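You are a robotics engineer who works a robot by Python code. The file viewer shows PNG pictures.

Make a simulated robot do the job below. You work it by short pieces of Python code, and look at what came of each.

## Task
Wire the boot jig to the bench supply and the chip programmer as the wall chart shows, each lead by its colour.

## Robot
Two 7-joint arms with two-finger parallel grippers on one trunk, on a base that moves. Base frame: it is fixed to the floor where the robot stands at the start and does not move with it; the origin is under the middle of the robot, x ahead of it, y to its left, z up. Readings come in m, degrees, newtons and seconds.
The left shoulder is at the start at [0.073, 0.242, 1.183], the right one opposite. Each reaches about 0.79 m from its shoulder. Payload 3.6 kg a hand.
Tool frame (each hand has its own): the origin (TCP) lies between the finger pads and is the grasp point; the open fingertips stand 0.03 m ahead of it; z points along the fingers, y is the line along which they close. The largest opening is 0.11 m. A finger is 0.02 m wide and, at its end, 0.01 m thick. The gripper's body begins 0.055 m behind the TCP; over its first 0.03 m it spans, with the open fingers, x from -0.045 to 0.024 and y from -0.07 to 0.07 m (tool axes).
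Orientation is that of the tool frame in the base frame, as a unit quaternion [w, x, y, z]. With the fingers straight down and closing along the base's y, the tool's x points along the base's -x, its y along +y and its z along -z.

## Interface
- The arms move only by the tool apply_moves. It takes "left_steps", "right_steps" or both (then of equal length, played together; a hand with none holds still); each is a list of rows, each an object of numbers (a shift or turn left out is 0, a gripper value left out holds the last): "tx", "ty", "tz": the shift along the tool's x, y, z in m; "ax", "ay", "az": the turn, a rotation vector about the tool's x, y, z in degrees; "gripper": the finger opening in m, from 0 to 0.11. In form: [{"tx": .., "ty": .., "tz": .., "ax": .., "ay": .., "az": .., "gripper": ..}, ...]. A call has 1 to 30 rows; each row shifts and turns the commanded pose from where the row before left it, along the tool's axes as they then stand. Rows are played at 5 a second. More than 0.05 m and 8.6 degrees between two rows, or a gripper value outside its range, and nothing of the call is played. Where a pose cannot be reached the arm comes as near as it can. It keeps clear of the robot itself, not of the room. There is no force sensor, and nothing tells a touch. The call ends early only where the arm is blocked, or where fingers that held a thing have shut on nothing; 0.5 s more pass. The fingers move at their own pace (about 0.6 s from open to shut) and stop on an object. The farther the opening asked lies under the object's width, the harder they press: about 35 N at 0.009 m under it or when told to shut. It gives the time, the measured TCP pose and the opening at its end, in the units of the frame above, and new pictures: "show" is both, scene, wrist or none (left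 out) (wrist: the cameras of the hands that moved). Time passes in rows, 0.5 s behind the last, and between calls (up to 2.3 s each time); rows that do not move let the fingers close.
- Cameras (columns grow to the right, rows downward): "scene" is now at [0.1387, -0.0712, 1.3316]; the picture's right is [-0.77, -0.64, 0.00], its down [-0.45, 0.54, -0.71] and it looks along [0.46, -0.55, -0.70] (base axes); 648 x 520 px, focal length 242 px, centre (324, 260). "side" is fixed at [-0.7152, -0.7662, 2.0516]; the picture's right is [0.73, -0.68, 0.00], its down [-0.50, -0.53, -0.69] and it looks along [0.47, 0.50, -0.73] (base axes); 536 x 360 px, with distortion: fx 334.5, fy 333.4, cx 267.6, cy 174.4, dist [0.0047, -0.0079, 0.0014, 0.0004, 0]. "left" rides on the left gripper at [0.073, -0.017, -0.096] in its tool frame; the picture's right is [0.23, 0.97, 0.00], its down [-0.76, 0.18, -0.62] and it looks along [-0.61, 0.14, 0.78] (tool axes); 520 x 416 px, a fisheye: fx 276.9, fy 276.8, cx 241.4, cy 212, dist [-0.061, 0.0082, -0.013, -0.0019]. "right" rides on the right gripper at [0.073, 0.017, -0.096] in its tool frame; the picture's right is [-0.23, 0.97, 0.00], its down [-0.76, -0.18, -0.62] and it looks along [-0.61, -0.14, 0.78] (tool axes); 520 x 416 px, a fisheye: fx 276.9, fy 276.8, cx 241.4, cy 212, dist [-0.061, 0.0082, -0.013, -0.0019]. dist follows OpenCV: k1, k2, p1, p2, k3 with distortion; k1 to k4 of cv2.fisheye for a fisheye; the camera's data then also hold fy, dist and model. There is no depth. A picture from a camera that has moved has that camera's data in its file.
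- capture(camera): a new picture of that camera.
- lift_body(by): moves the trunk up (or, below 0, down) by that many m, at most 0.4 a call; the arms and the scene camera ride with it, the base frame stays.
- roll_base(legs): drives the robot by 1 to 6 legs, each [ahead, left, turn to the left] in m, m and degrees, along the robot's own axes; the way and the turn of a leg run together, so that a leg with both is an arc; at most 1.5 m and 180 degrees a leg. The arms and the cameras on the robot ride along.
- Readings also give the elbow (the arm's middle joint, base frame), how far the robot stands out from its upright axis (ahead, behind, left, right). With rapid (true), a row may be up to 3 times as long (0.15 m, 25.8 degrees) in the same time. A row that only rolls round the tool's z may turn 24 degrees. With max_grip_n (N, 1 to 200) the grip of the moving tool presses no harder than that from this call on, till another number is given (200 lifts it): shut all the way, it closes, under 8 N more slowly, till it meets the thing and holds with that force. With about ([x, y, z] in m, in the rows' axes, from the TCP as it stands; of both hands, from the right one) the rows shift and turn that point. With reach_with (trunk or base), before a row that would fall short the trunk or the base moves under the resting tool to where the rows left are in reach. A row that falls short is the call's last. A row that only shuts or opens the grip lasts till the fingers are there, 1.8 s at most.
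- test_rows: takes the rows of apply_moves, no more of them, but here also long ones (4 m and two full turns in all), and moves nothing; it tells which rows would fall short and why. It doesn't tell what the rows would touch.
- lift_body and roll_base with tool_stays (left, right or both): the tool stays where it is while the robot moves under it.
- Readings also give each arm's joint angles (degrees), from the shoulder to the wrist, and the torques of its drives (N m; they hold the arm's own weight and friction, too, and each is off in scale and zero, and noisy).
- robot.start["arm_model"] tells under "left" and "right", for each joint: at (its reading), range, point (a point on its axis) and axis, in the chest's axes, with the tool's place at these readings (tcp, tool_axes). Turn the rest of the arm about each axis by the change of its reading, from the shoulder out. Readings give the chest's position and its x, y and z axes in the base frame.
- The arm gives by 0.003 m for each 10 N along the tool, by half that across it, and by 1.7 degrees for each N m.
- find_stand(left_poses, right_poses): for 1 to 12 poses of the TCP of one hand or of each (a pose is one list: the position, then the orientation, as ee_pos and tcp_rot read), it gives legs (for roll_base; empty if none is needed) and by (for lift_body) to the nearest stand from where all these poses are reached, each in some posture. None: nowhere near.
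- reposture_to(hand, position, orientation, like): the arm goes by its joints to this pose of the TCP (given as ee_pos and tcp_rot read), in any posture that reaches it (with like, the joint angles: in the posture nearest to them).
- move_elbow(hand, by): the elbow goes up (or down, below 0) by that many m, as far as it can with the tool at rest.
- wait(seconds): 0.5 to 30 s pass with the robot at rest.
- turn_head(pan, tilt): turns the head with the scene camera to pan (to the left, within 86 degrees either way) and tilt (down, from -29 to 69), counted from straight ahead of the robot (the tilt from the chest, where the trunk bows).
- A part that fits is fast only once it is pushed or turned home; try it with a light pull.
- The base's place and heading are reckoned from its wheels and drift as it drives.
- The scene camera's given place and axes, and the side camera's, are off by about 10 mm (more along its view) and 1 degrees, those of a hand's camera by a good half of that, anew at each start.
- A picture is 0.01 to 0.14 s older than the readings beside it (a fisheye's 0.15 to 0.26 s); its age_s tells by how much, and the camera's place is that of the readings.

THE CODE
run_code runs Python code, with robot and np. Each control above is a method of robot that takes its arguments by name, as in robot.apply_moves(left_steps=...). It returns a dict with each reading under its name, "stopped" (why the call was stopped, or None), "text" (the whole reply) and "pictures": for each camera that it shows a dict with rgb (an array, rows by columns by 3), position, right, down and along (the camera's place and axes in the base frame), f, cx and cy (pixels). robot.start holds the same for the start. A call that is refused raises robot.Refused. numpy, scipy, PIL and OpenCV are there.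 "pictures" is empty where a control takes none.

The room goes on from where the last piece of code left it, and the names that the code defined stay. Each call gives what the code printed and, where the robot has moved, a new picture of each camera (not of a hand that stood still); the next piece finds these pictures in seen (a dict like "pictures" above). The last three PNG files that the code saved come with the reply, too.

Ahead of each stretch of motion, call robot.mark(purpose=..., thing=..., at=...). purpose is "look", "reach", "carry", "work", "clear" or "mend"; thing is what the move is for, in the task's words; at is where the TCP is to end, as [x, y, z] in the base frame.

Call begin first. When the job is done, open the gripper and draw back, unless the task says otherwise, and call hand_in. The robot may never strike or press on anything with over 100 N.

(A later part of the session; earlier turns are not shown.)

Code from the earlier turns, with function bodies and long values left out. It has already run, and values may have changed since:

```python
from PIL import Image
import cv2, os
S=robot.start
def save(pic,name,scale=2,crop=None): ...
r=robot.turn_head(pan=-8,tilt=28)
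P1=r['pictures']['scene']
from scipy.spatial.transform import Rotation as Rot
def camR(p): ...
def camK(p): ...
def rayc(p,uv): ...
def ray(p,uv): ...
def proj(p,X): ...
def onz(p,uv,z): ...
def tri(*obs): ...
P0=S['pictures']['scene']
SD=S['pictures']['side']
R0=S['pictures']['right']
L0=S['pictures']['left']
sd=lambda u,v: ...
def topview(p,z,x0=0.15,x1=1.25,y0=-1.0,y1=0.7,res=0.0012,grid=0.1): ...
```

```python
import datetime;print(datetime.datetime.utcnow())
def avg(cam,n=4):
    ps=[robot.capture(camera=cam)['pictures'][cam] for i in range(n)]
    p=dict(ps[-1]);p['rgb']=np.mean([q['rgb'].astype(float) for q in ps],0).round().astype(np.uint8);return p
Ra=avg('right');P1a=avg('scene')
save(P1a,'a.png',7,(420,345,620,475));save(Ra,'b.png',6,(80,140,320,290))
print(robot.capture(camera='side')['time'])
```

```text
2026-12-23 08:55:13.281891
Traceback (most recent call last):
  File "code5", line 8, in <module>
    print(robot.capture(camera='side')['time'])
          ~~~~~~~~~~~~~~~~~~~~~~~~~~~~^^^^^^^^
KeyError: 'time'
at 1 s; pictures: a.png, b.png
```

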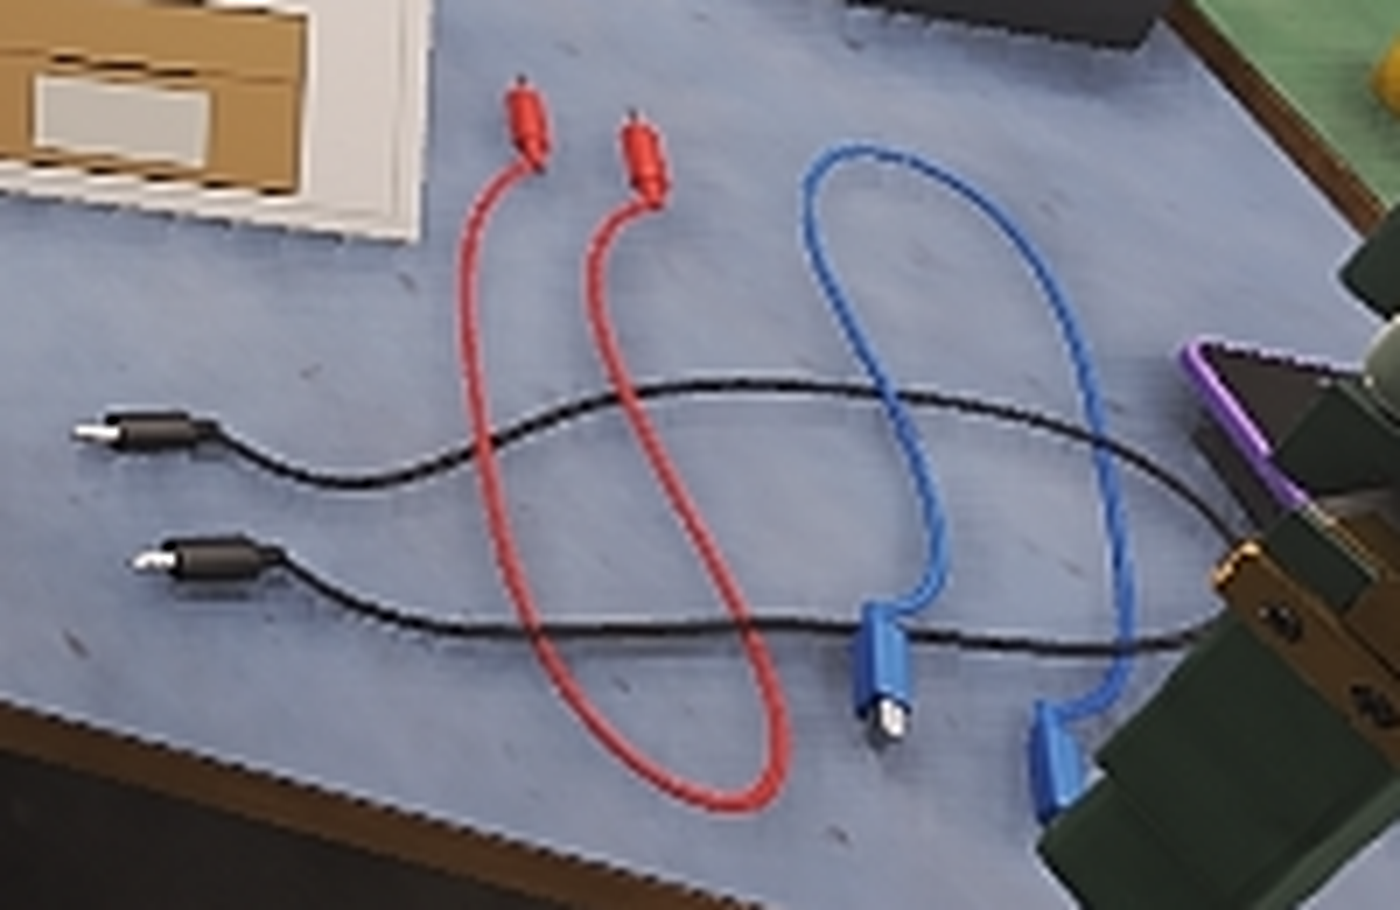

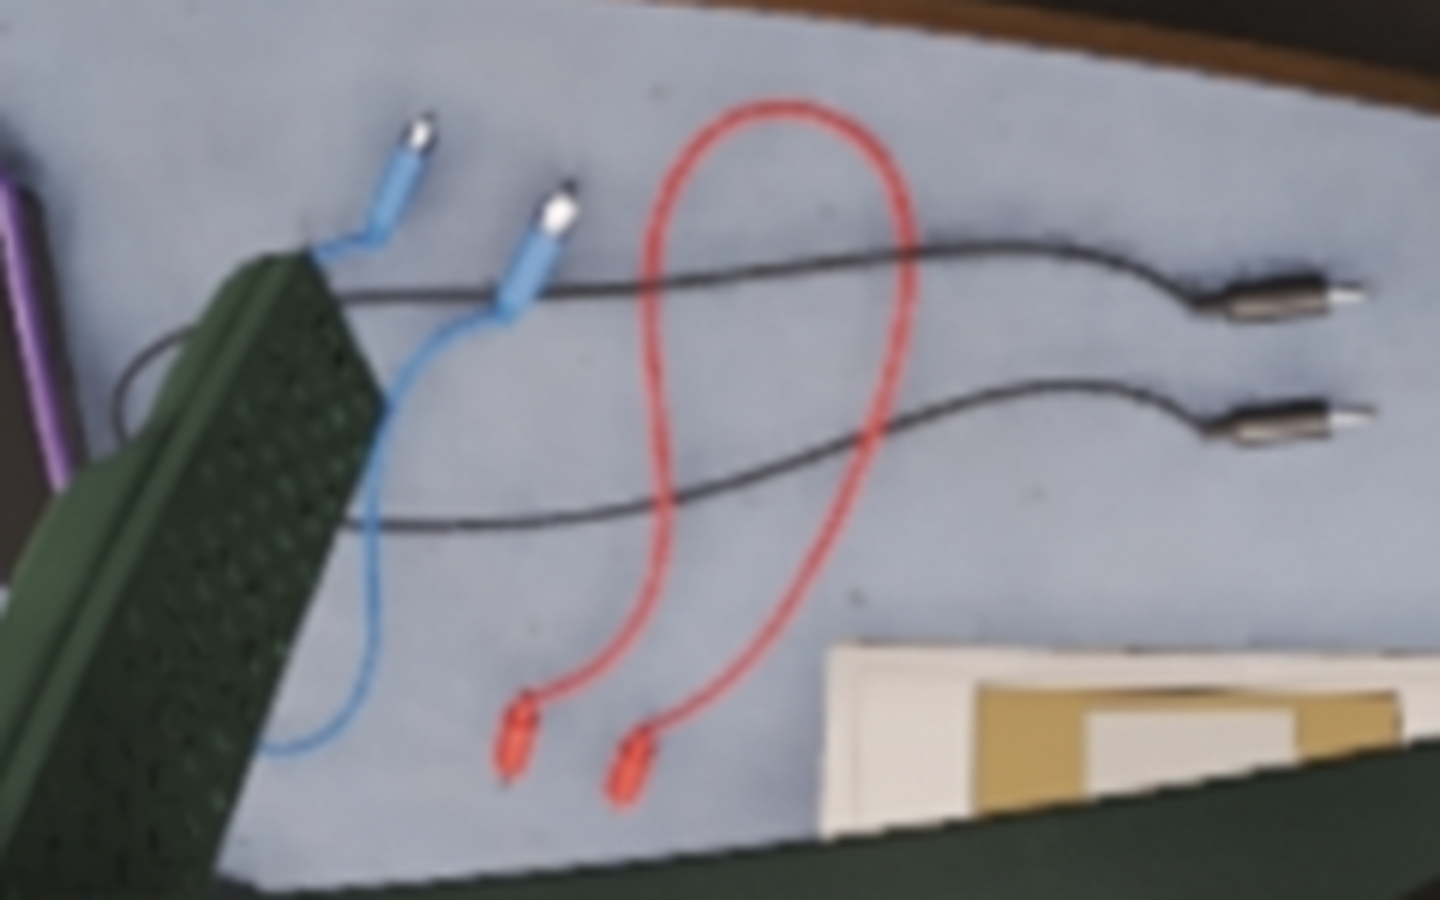

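```python
AM=S['arm_model']
ST=dict(r)
def upd(r):
    for k,v in r.items():
        if k not in('pictures',): ST[k]=v
    return r
def q2R(q): return Rot.from_quat([q[1],q[2],q[3],q[0]]).as_matrix()
def R2q(R):
    q=Rot.from_matrix(R).as_quat();return [float(q[3]),float(q[0]),float(q[1]),float(q[2])]
def rod(a,t):
    K=np.array([[0,-a[2],a[1]],[a[2],0,-a[0]],[-a[1],a[0],0]]);return np.eye(3)+np.sin(t)*K+(1-np.cos(t))*K@K
Rz=lambda d:rod([0,0,1],np.radians(d));Ry=lambda d:rod([0,1,0],np.radians(d));Rx=lambda d:rod([1,0,0],np.radians(d))
def chest(st=None):
    st=st or ST
    return np.array(st['chest position'],float),np.array(st['chest axes'],float).T
def fk(h,q,ch=None):
    m=AM[h];c,C=ch or chest()
    R=C.copy();t=c.copy();pts=[];axs=[]
    for i in range(7):
        a=np.array(m['axis'][i]);a=a/np.linalg.norm(a);p=np.array(m['point'][i])
        pts.append(R@p+t);axs.append(R@a)
        Ri=rod(a,np.radians(q[i]-m['at'][i]));t=t+R@(p-Ri@p);R=R@Ri
    return R@np.array(m['tcp'])+t,R@np.array(m['tool_axes']).T,np.array(pts),np.array(axs)
for h in('left','right'):
    p,R,pts,_=fk(h,ST[h+'_joint angles']);print(h,p,ST[h+'_ee_pos']);print(R);print(pts)
    p,R,pts,ax=fk(h,[0]*7,(np.zeros(3),np.eye(3)));print('zero',p);print(R);print(np.c_[pts,ax])
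print(robot.find_stand(left_poses=[[0.9,0.0,0.85]+R2q(Rz(-22)@Ry(135)@Rz(180))]))
print(robot.find_stand(right_poses=[[0.9,0.0,0.85]+R2q(Rz(-22)@Ry(135)@Rz(180))]))
save(topview(SD,0.0,-0.8,1.3,-1.0,1.2,0.002,0.2),'a.png',1)
```

```text
left [ 0.4743 -0.0078  1.1033] [0.4751, -0.0087, 1.1016]
[[-1.     -0.0001  0.001 ]
 [-0.0001  1.     -0.0002]
 [-0.001  -0.0003 -1.    ]]
[[ 0.0726  0.1739  1.1828]
 [ 0.0726  0.2419  1.1829]
 [ 0.1622  0.2568  1.2057]
 [ 0.3754  0.2625  1.261 ]
 [ 0.4256  0.1812  1.276 ]
 [ 0.4741 -0.0078  1.2933]
 [ 0.4742 -0.0078  1.2383]]
zero [ 0.0196  0.2416 -0.7899]
[[-1.      0.0002  0.0004]
 [ 0.0001  1.     -0.0003]
 [-0.0004 -0.0004 -1.    ]]
[[ 0.0194  0.1739  0.0002  0.     -1.      0.0002]
 [ 0.0194  0.2419  0.0002  1.      0.      0.0004]
 [ 0.0194  0.2419 -0.0935 -0.0004  0.0003  1.    ]
 [ 0.0487  0.2419 -0.3118 -0.0001 -1.      0.0003]
 [ 0.0195  0.2418 -0.404  -0.0004  0.0003  1.    ]
 [ 0.0196  0.2417 -0.5999 -0.0003 -0.8658  0.5004]
 [ 0.0196  0.2416 -0.6549 -0.0004  0.0003  1.    ]]
right [ 0.2738 -0.387   1.0614] [0.276, -0.3862, 1.062]
[[-1.     -0.     -0.001 ]
 [ 0.      1.      0.0001]
 [ 0.001   0.0001 -1.    ]]
[[ 0.0726 -0.1735  1.1828]
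 [ 0.0726 -0.2415  1.1828]
 [ 0.0515 -0.3138  1.2383]
 [ 0.0303 -0.4903  1.3684]
 [ 0.1202 -0.471   1.3387]
 [ 0.274  -0.387   1.2513]
 [ 0.2739 -0.3869  1.1963]]
zero [ 0.0198 -0.2417 -0.7897]
[[-1.     -0.      0.0004]
 [-0.      1.     -0.0003]
 [-0.0004 -0.0004 -1.    ]]
[[ 0.0194 -0.1735  0.0002  0.     -1.      0.0002]
 [ 0.0194 -0.2415  0.0002 -1.     -0.     -0.0003]
 [ 0.0195 -0.2415 -0.0934  0.0003 -0.0002 -1.    ]
 [ 0.0487 -0.2416 -0.3118 -0.     -1.      0.0002]
 [ 0.0196 -0.2416 -0.4039  0.0003 -0.0002 -1.    ]
 [ 0.0197 -0.2416 -0.5998  0.0002 -0.866  -0.5   ]
 [ 0.0198 -0.2416 -0.6548  0.0004 -0.0003 -1.    ]]
{'stopped': None, 'text': 'legs: [[0.225, -0.075, 0.0]]\nby: -0.1', 'legs': [[0.225, -0.075, 0.0]], 'by': -0.1, 'pictures': {}}
{'stopped': None, 'text': 'legs: [[0.3, 0.15, 0.0]]\nby: 0.0', 'legs': [[0.3, 0.15, 0.0]], 'by': 0.0, 'pictures': {}}
at 1 s; pictures: scene, side, a.png
```

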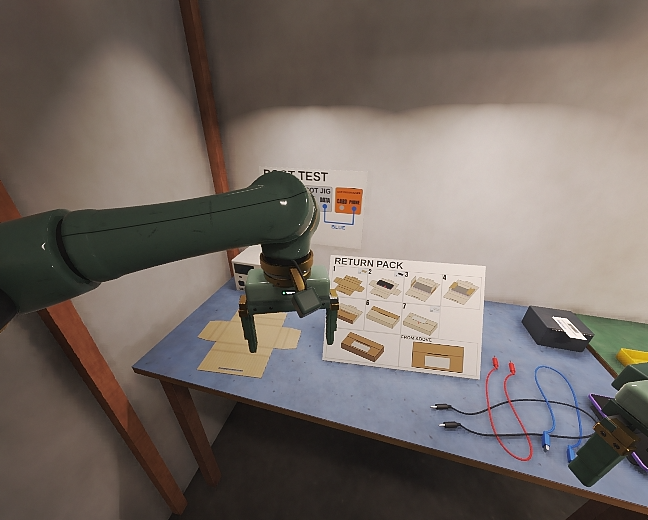

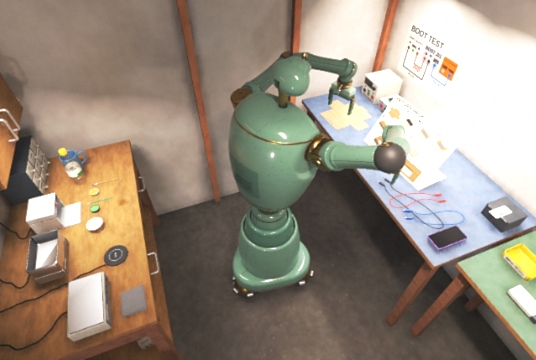

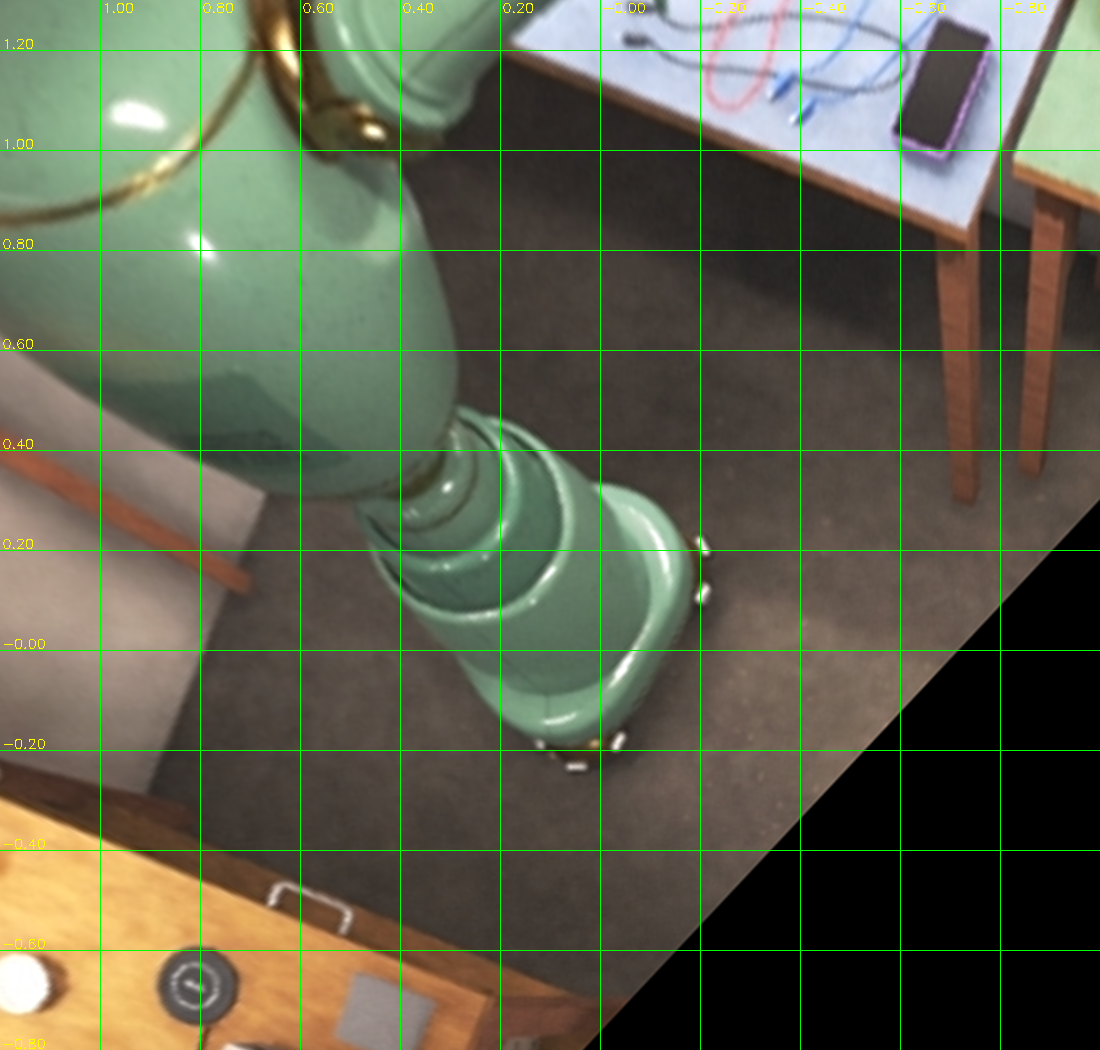

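```python
TH=-22.3;RT=Rz(TH)
def T(u,v,z): return RT@np.array([u,v,z],float)
def Ti(p): return np.asarray(p,float)@RT
def ik(h,p,R,q0,ch=None,iters=80,marg=2):
    rg=np.array(AM[h]['range']);q=np.array(q0,float)
    for it in range(iters):
        t,Rr,pts,ax=fk(h,q,ch)
        e=np.r_[p-t,0.25*Rot.from_matrix(R@Rr.T).as_rotvec()]
        if np.linalg.norm(e)<2e-4: return q,0
        J=np.vstack([np.cross(ax,t-pts).T,0.25*ax.T])
        dq=np.degrees(J.T@np.linalg.solve(J@J.T+2e-4*np.eye(6),e));m=np.abs(dq).max()
        if m>20:dq*=20/m
        q=np.clip(q+dq,rg[:,0]+marg,rg[:,1]-marg)
    return q,np.linalg.norm(e)
def iks(h,p,R,ch=None,n=40,seed=0):
    rs=np.random.RandomState(seed);rg=np.array(AM[h]['range']);out=[]
    for i in range(n):
        q,e=ik(h,np.array(p,float),R,rs.uniform(rg[:,0]*.8,rg[:,1]*.8),ch,50)
        if e==0: out.append((q,fk(h,q,ch)[2][3]))
    out.sort(key=lambda a:(a[0][5]>0,a[1][2]));return out
Rdown=np.diag([-1.,1,-1])
for q,e in iks('left',[0.36,0.26,0.90],Rdown): print(q.round(),e.round(2))
print()
for q,e in iks('left',[0.58,0.2,0.85],Ry(135)@Rz(180)): print(q.round(),e.round(2))
print(Ry(135)@Rz(180))
```

```text
[  28.   44.  -26.  131.  128. -162.  123.] [0.18 0.45 0.97]
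[  30.   46.  -28.  131.  123. -155.  119.] [0.18 0.46 0.98]
[  30.   46.  -28.  131.  123. -154.  118.] [0.18 0.46 0.98]
[  36.   52.  -37.  131.  115. -139.  110.] [0.19 0.48 1.01]
[  36.   53.  -37.  131.  115. -139.  110.] [0.19 0.48 1.01]
[  38.   54.  -40.  131.  114. -135.  109.] [0.19 0.48 1.02]
[  40.   56.  -42.  131.  113. -132.  107.] [0.19 0.49 1.03]
[  40.   56.  -43.  131.  112. -132.  107.] [0.19 0.49 1.03]
[  56.   62.  -62.  131.  108. -116.  102.] [0.21 0.51 1.08]
[  63.   63.  -70.  131.  106. -111.  101.] [0.21 0.51 1.1 ]
[-64. 122.  49. 131. 101. -76.  93.] [0.25 0.5  1.22]
[-64. 122.  49. 131. 101. -76.  93.] [0.25 0.5  1.22]
[-57. 126.  40. 131. 100. -69.  92.] [0.26 0.48 1.24]
[  48.   59.  -52.  131. -156.  123. -161.] [0.2  0.5  1.06]
[  52.   61.  -57.  131. -152.  119. -158.] [0.2  0.5  1.07]
[  56.   62.  -62.  131. -149.  116. -155.] [0.21 0.51 1.08]
[ 108.   61. -122.  131. -126.   82. -133.] [0.24 0.5  1.2 ]
[ 116.   58. -131.  131. -122.   76. -130.] [0.25 0.5  1.22]

[  22.   -1.   -7.  102.   20.  -84. -149.] [0.18 0.23 0.89]
[  22.   -4.   -4.  102.   18.  -84. -153.] [0.17 0.22 0.89]
[  22.  -13.    4.  102.   14.  -82. -163.] [0.17 0.17 0.89]
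[  23.  -18.    9.  102.   11.  -81. -170.] [0.17 0.15 0.9 ]
[  28.   18.  -25.  102.   28.  -84. -127.] [0.2  0.33 0.91]
[  39.   33.  -46.  102.   34.  -81. -107.] [0.23 0.39 0.96]
[ 48.  38. -59. 102.  37. -78. -98.] [0.25 0.41 0.99]
[ 52.  40. -65. 102.  37. -77. -95.] [0.26 0.42 1.  ]
[ 64.  42. -82. 102.  39. -73. -85.] [0.28 0.43 1.05]
[ 66.  43. -84. 102.  39. -73. -84.] [0.28 0.43 1.05]
[  82.   42. -105.  102.   40.  -67.  -72.] [0.31 0.43 1.1 ]
[ 109.   26. -145.  102.   36.  -54.  -41.] [0.36 0.36 1.21]
[ 24.   6. -13. 102. 154.  84. -10.] [0.18 0.27 0.89]
[ 24.   8. -15. 102. 155.  84.  -8.] [0.18 0.28 0.89]
[ 25.  11. -18. 102. 156.  84.  -4.] [0.19 0.29 0.89]
[ 23. -21.  12. 102. 145.  80. -39.] [0.17 0.14 0.91]
[ 23. -21.  12. 102. 145.  80. -39.] [0.17 0.14 0.91]
[ 29.  19. -27. 102. 160.  84.   7.] [0.2  0.33 0.91]
[[ 0.7071  0.      0.7071]
 [ 0.     -1.      0.    ]
 [ 0.7071  0.     -0.7071]]
at 1 s; pictures: none, as the robot has not moved
```

```python
La=avg('left');SDa=avg('side',6)
def zoom(pic,name,crop,scale=None,pts=None,gamma=1.0,step=None,lines=None):
    a=pic['rgb'] if isinstance(pic,dict) else pic
    x0,y0,x1,y1=[int(c) for c in crop];x0=max(x0,0);y0=max(y0,0);x1=min(x1,a.shape[1]);y1=min(y1,a.shape[0])
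    scale=scale or max(1,int(min(1100/(x1-x0),900/(y1-y0))))
    b=(255*(a[y0:y1,x0:x1]/255.)**gamma).astype(np.uint8)
    im=cv2.resize(b,None,fx=scale,fy=scale,interpolation=cv2.INTER_CUBIC)
    step=step or (5 if scale>=12 else 10 if scale>=5 else 20 if scale>=3 else 50)
    f=lambda u,v:(int(round((u-x0+.5)*scale-.5)),int(round((v-y0+.5)*scale-.5)))
    for u in range(-(-x0//step)*step,x1,step):
        c=f(u,0)[0];cv2.line(im,(c,0),(c,6),(255,255,0),1);cv2.putText(im,str(u),(c-12,18),0,.4,(255,255,0),1)
        for v in range(-(-y0//step)*step,y1,step): cv2.circle(im,f(u,v),1,(255,255,0),-1)
    for v in range(-(-y0//step)*step,y1,step):
        c=f(0,v)[1];cv2.line(im,(0,c),(6,c),(255,255,0),1);cv2.putText(im,str(v),(8,c+4),0,.4,(255,255,0),1)
    if pts is not None:
        for u,v in np.array(pts).reshape(-1,2): cv2.drawMarker(im,f(u,v),(255,0,255),cv2.MARKER_CROSS,11,1)
    for ln in (lines or []):
        cv2.polylines(im,[np.array([f(u,v) for u,v in ln],np.int32)],False,(0,255,255),1,cv2.LINE_AA)
    if name: Image.fromarray(im).save(name)
    return im
def tcp(h,st=None):
    st=st or ST
    return np.array(st[h+'_ee_pos'],float),q2R(st[h+'_tcp_rot'])
def tips(h,st=None):
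    st=st or ST;p,R=tcp(h,st);w=st[h+'_width']/2
    return np.array([p+R@[x,y,.03] for y in(-w,w) for x in(-.01,.01)])
zoom(Ra,'a.png',(40,120,460,320),3,proj(Ra,tips('right')),.6)
zoom(La,'b.png',(40,120,460,320),3,proj(La,tips('left')),.6)
zoom(P1a,'c.png',(225,240,355,365),8,proj(P1a,tips('left')),.7)
```

```text
at 1 s; pictures: a.png, b.png, c.png
```

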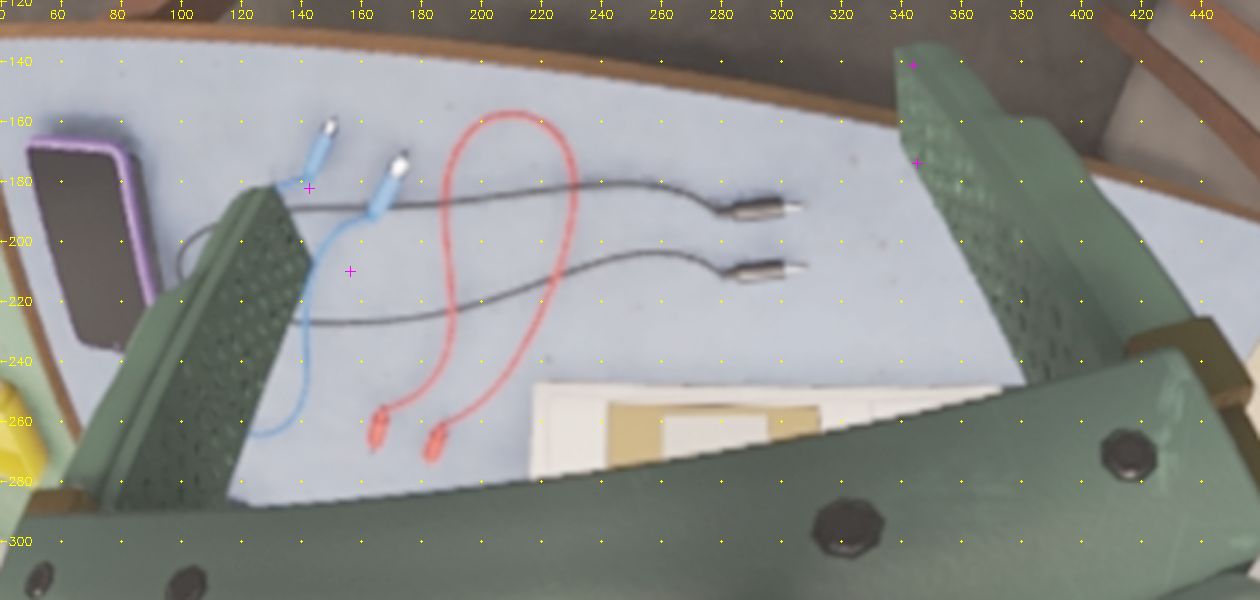

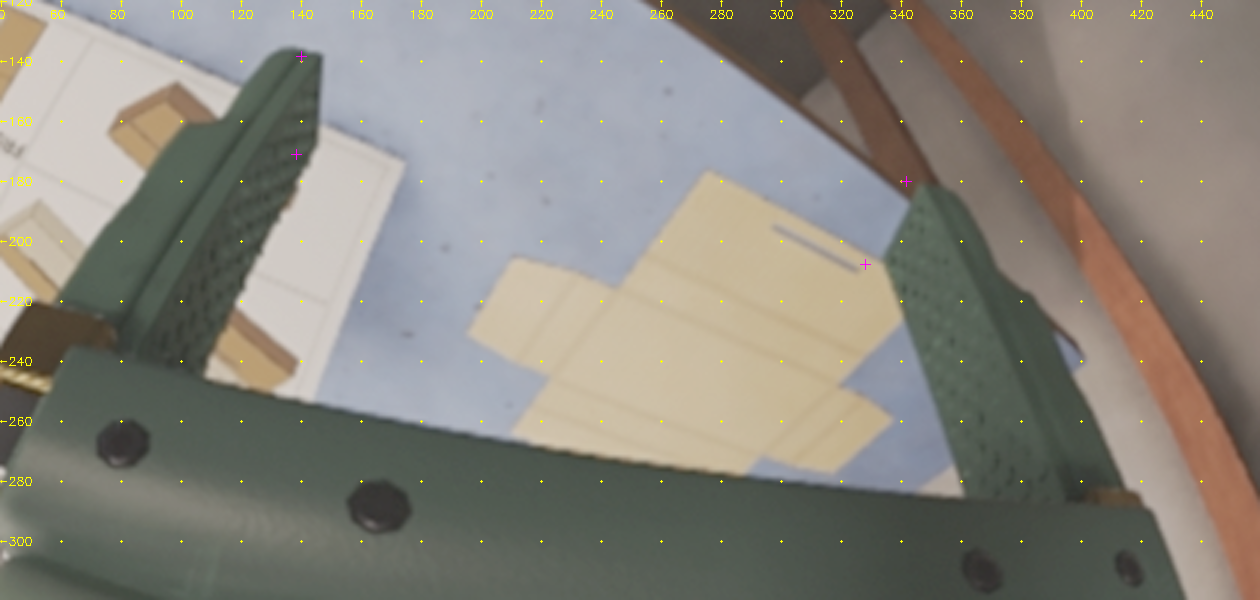

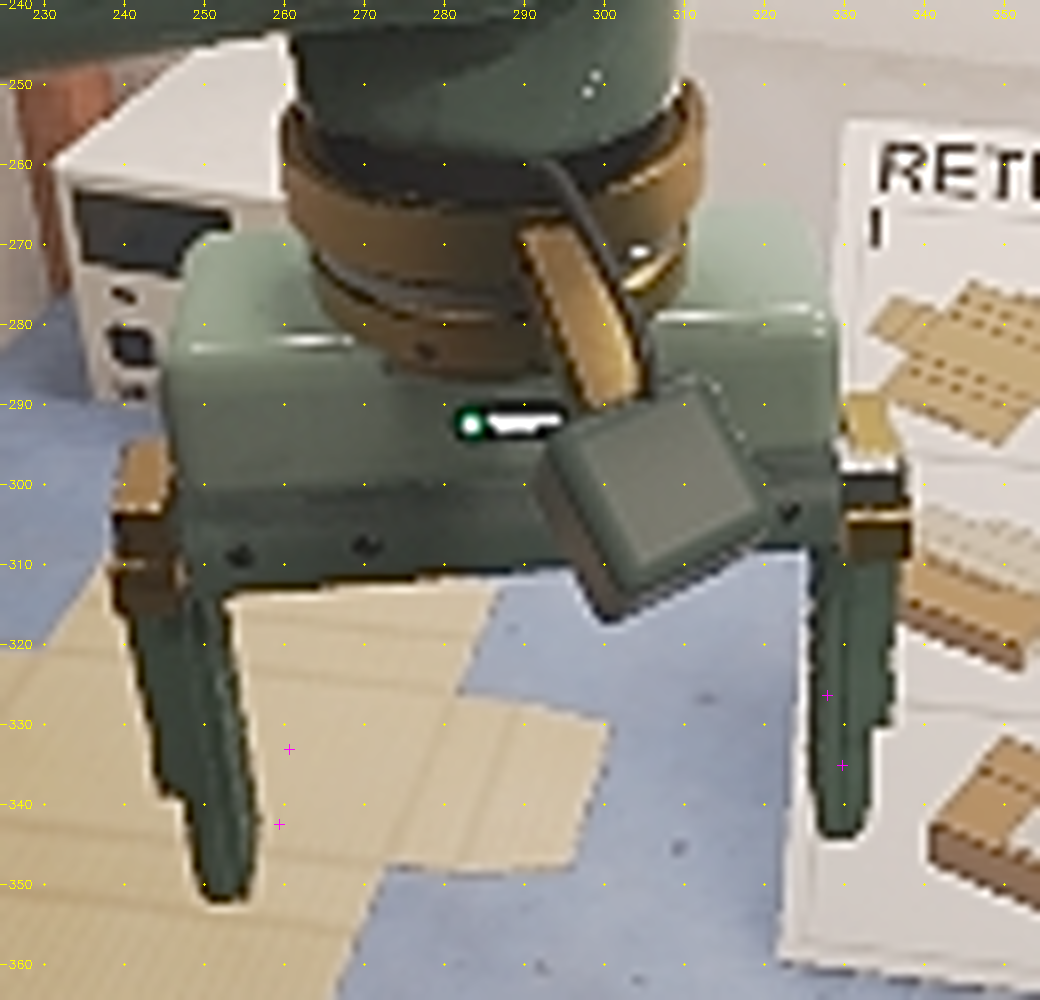

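```python
zoom(P1a,'a.png',(120,240,380,400),5)
zoom(P1a,'b.png',(380,255,630,475),5)
zoom(P0,'c.png',(0,150,330,440),4)
```

```text
at 1 s; pictures: a.png, b.png, c.png
```

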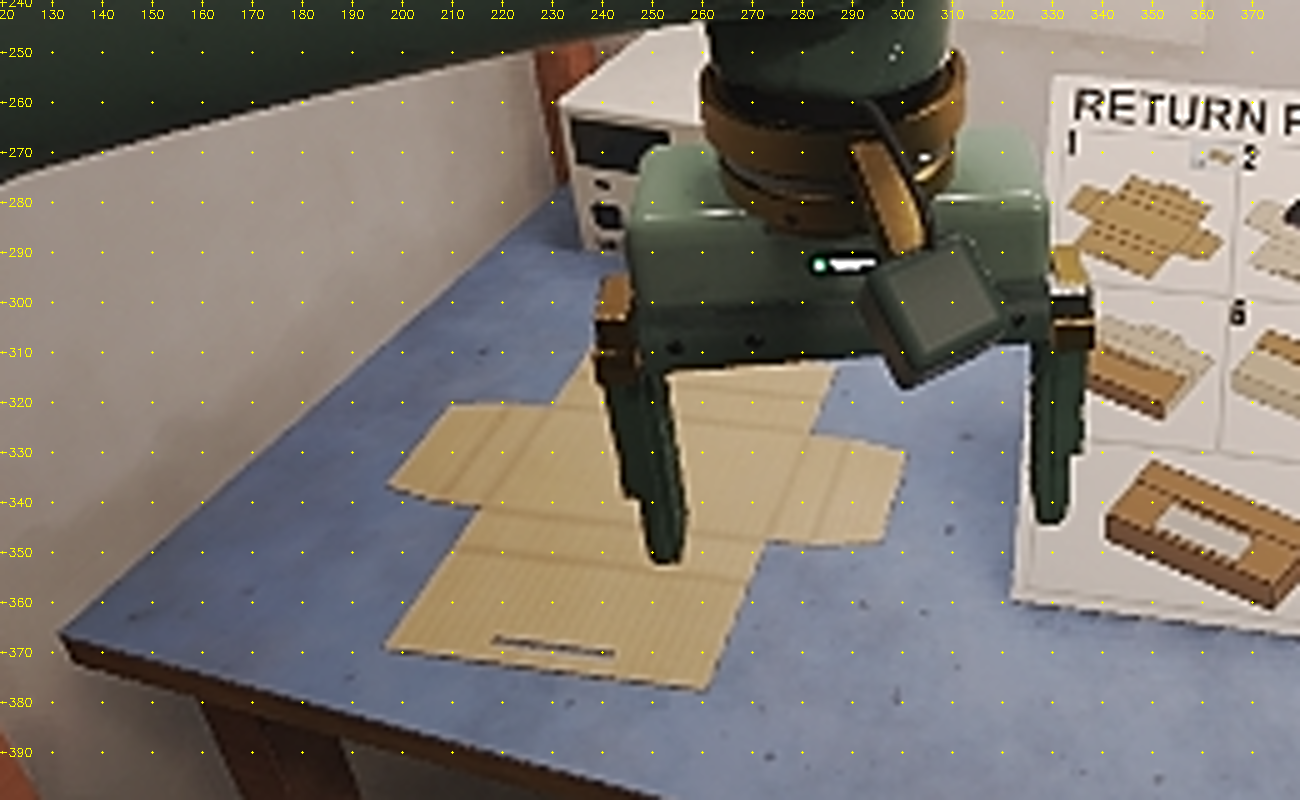

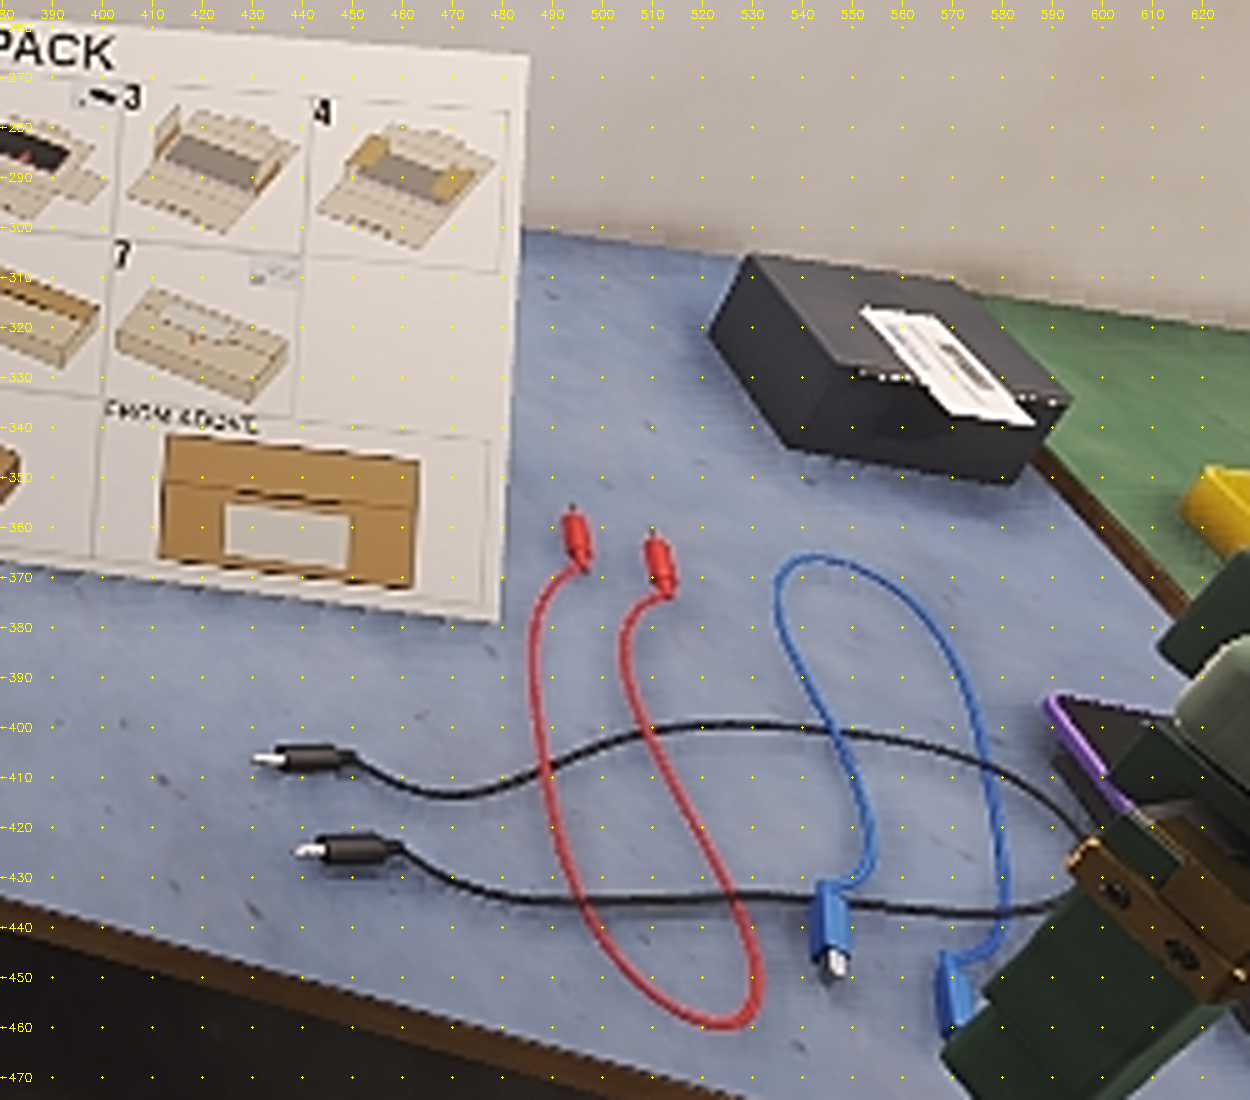

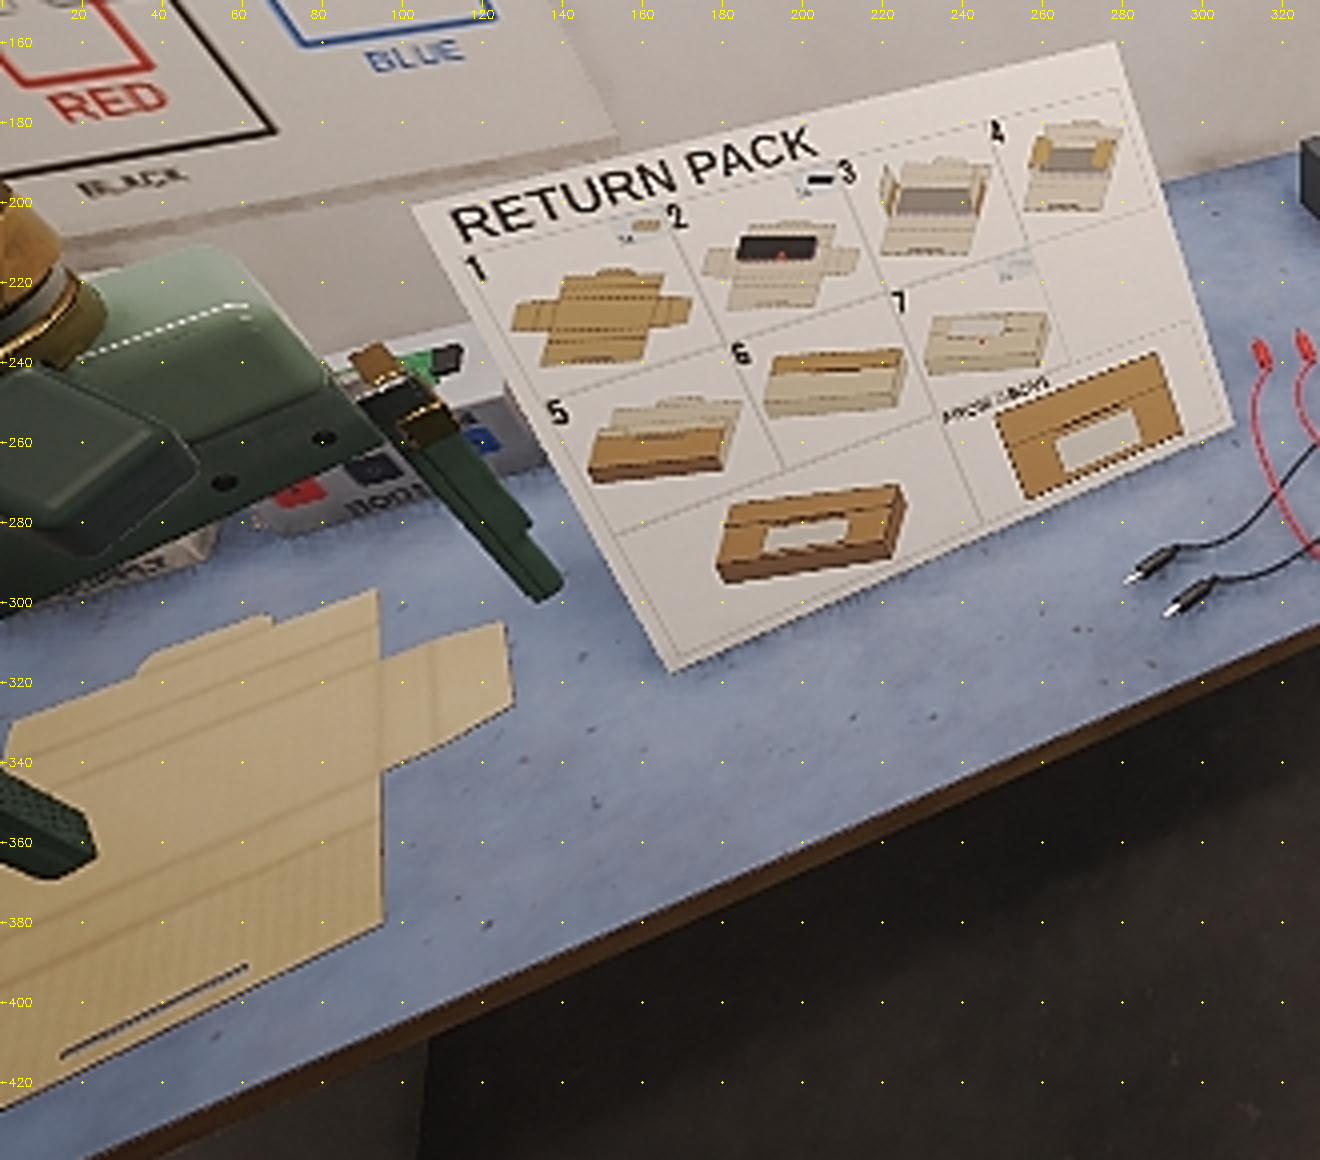

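```python
zoom(SDa,'a.png',(295,15,470,155),7,gamma=2.5)
zoom(SDa,'b.png',(365,135,536,275),7,gamma=2.5)
zoom(La,'c.png',(0,20,220,220),5)
```

```text
at 1 s; pictures: a.png, b.png, c.png
```

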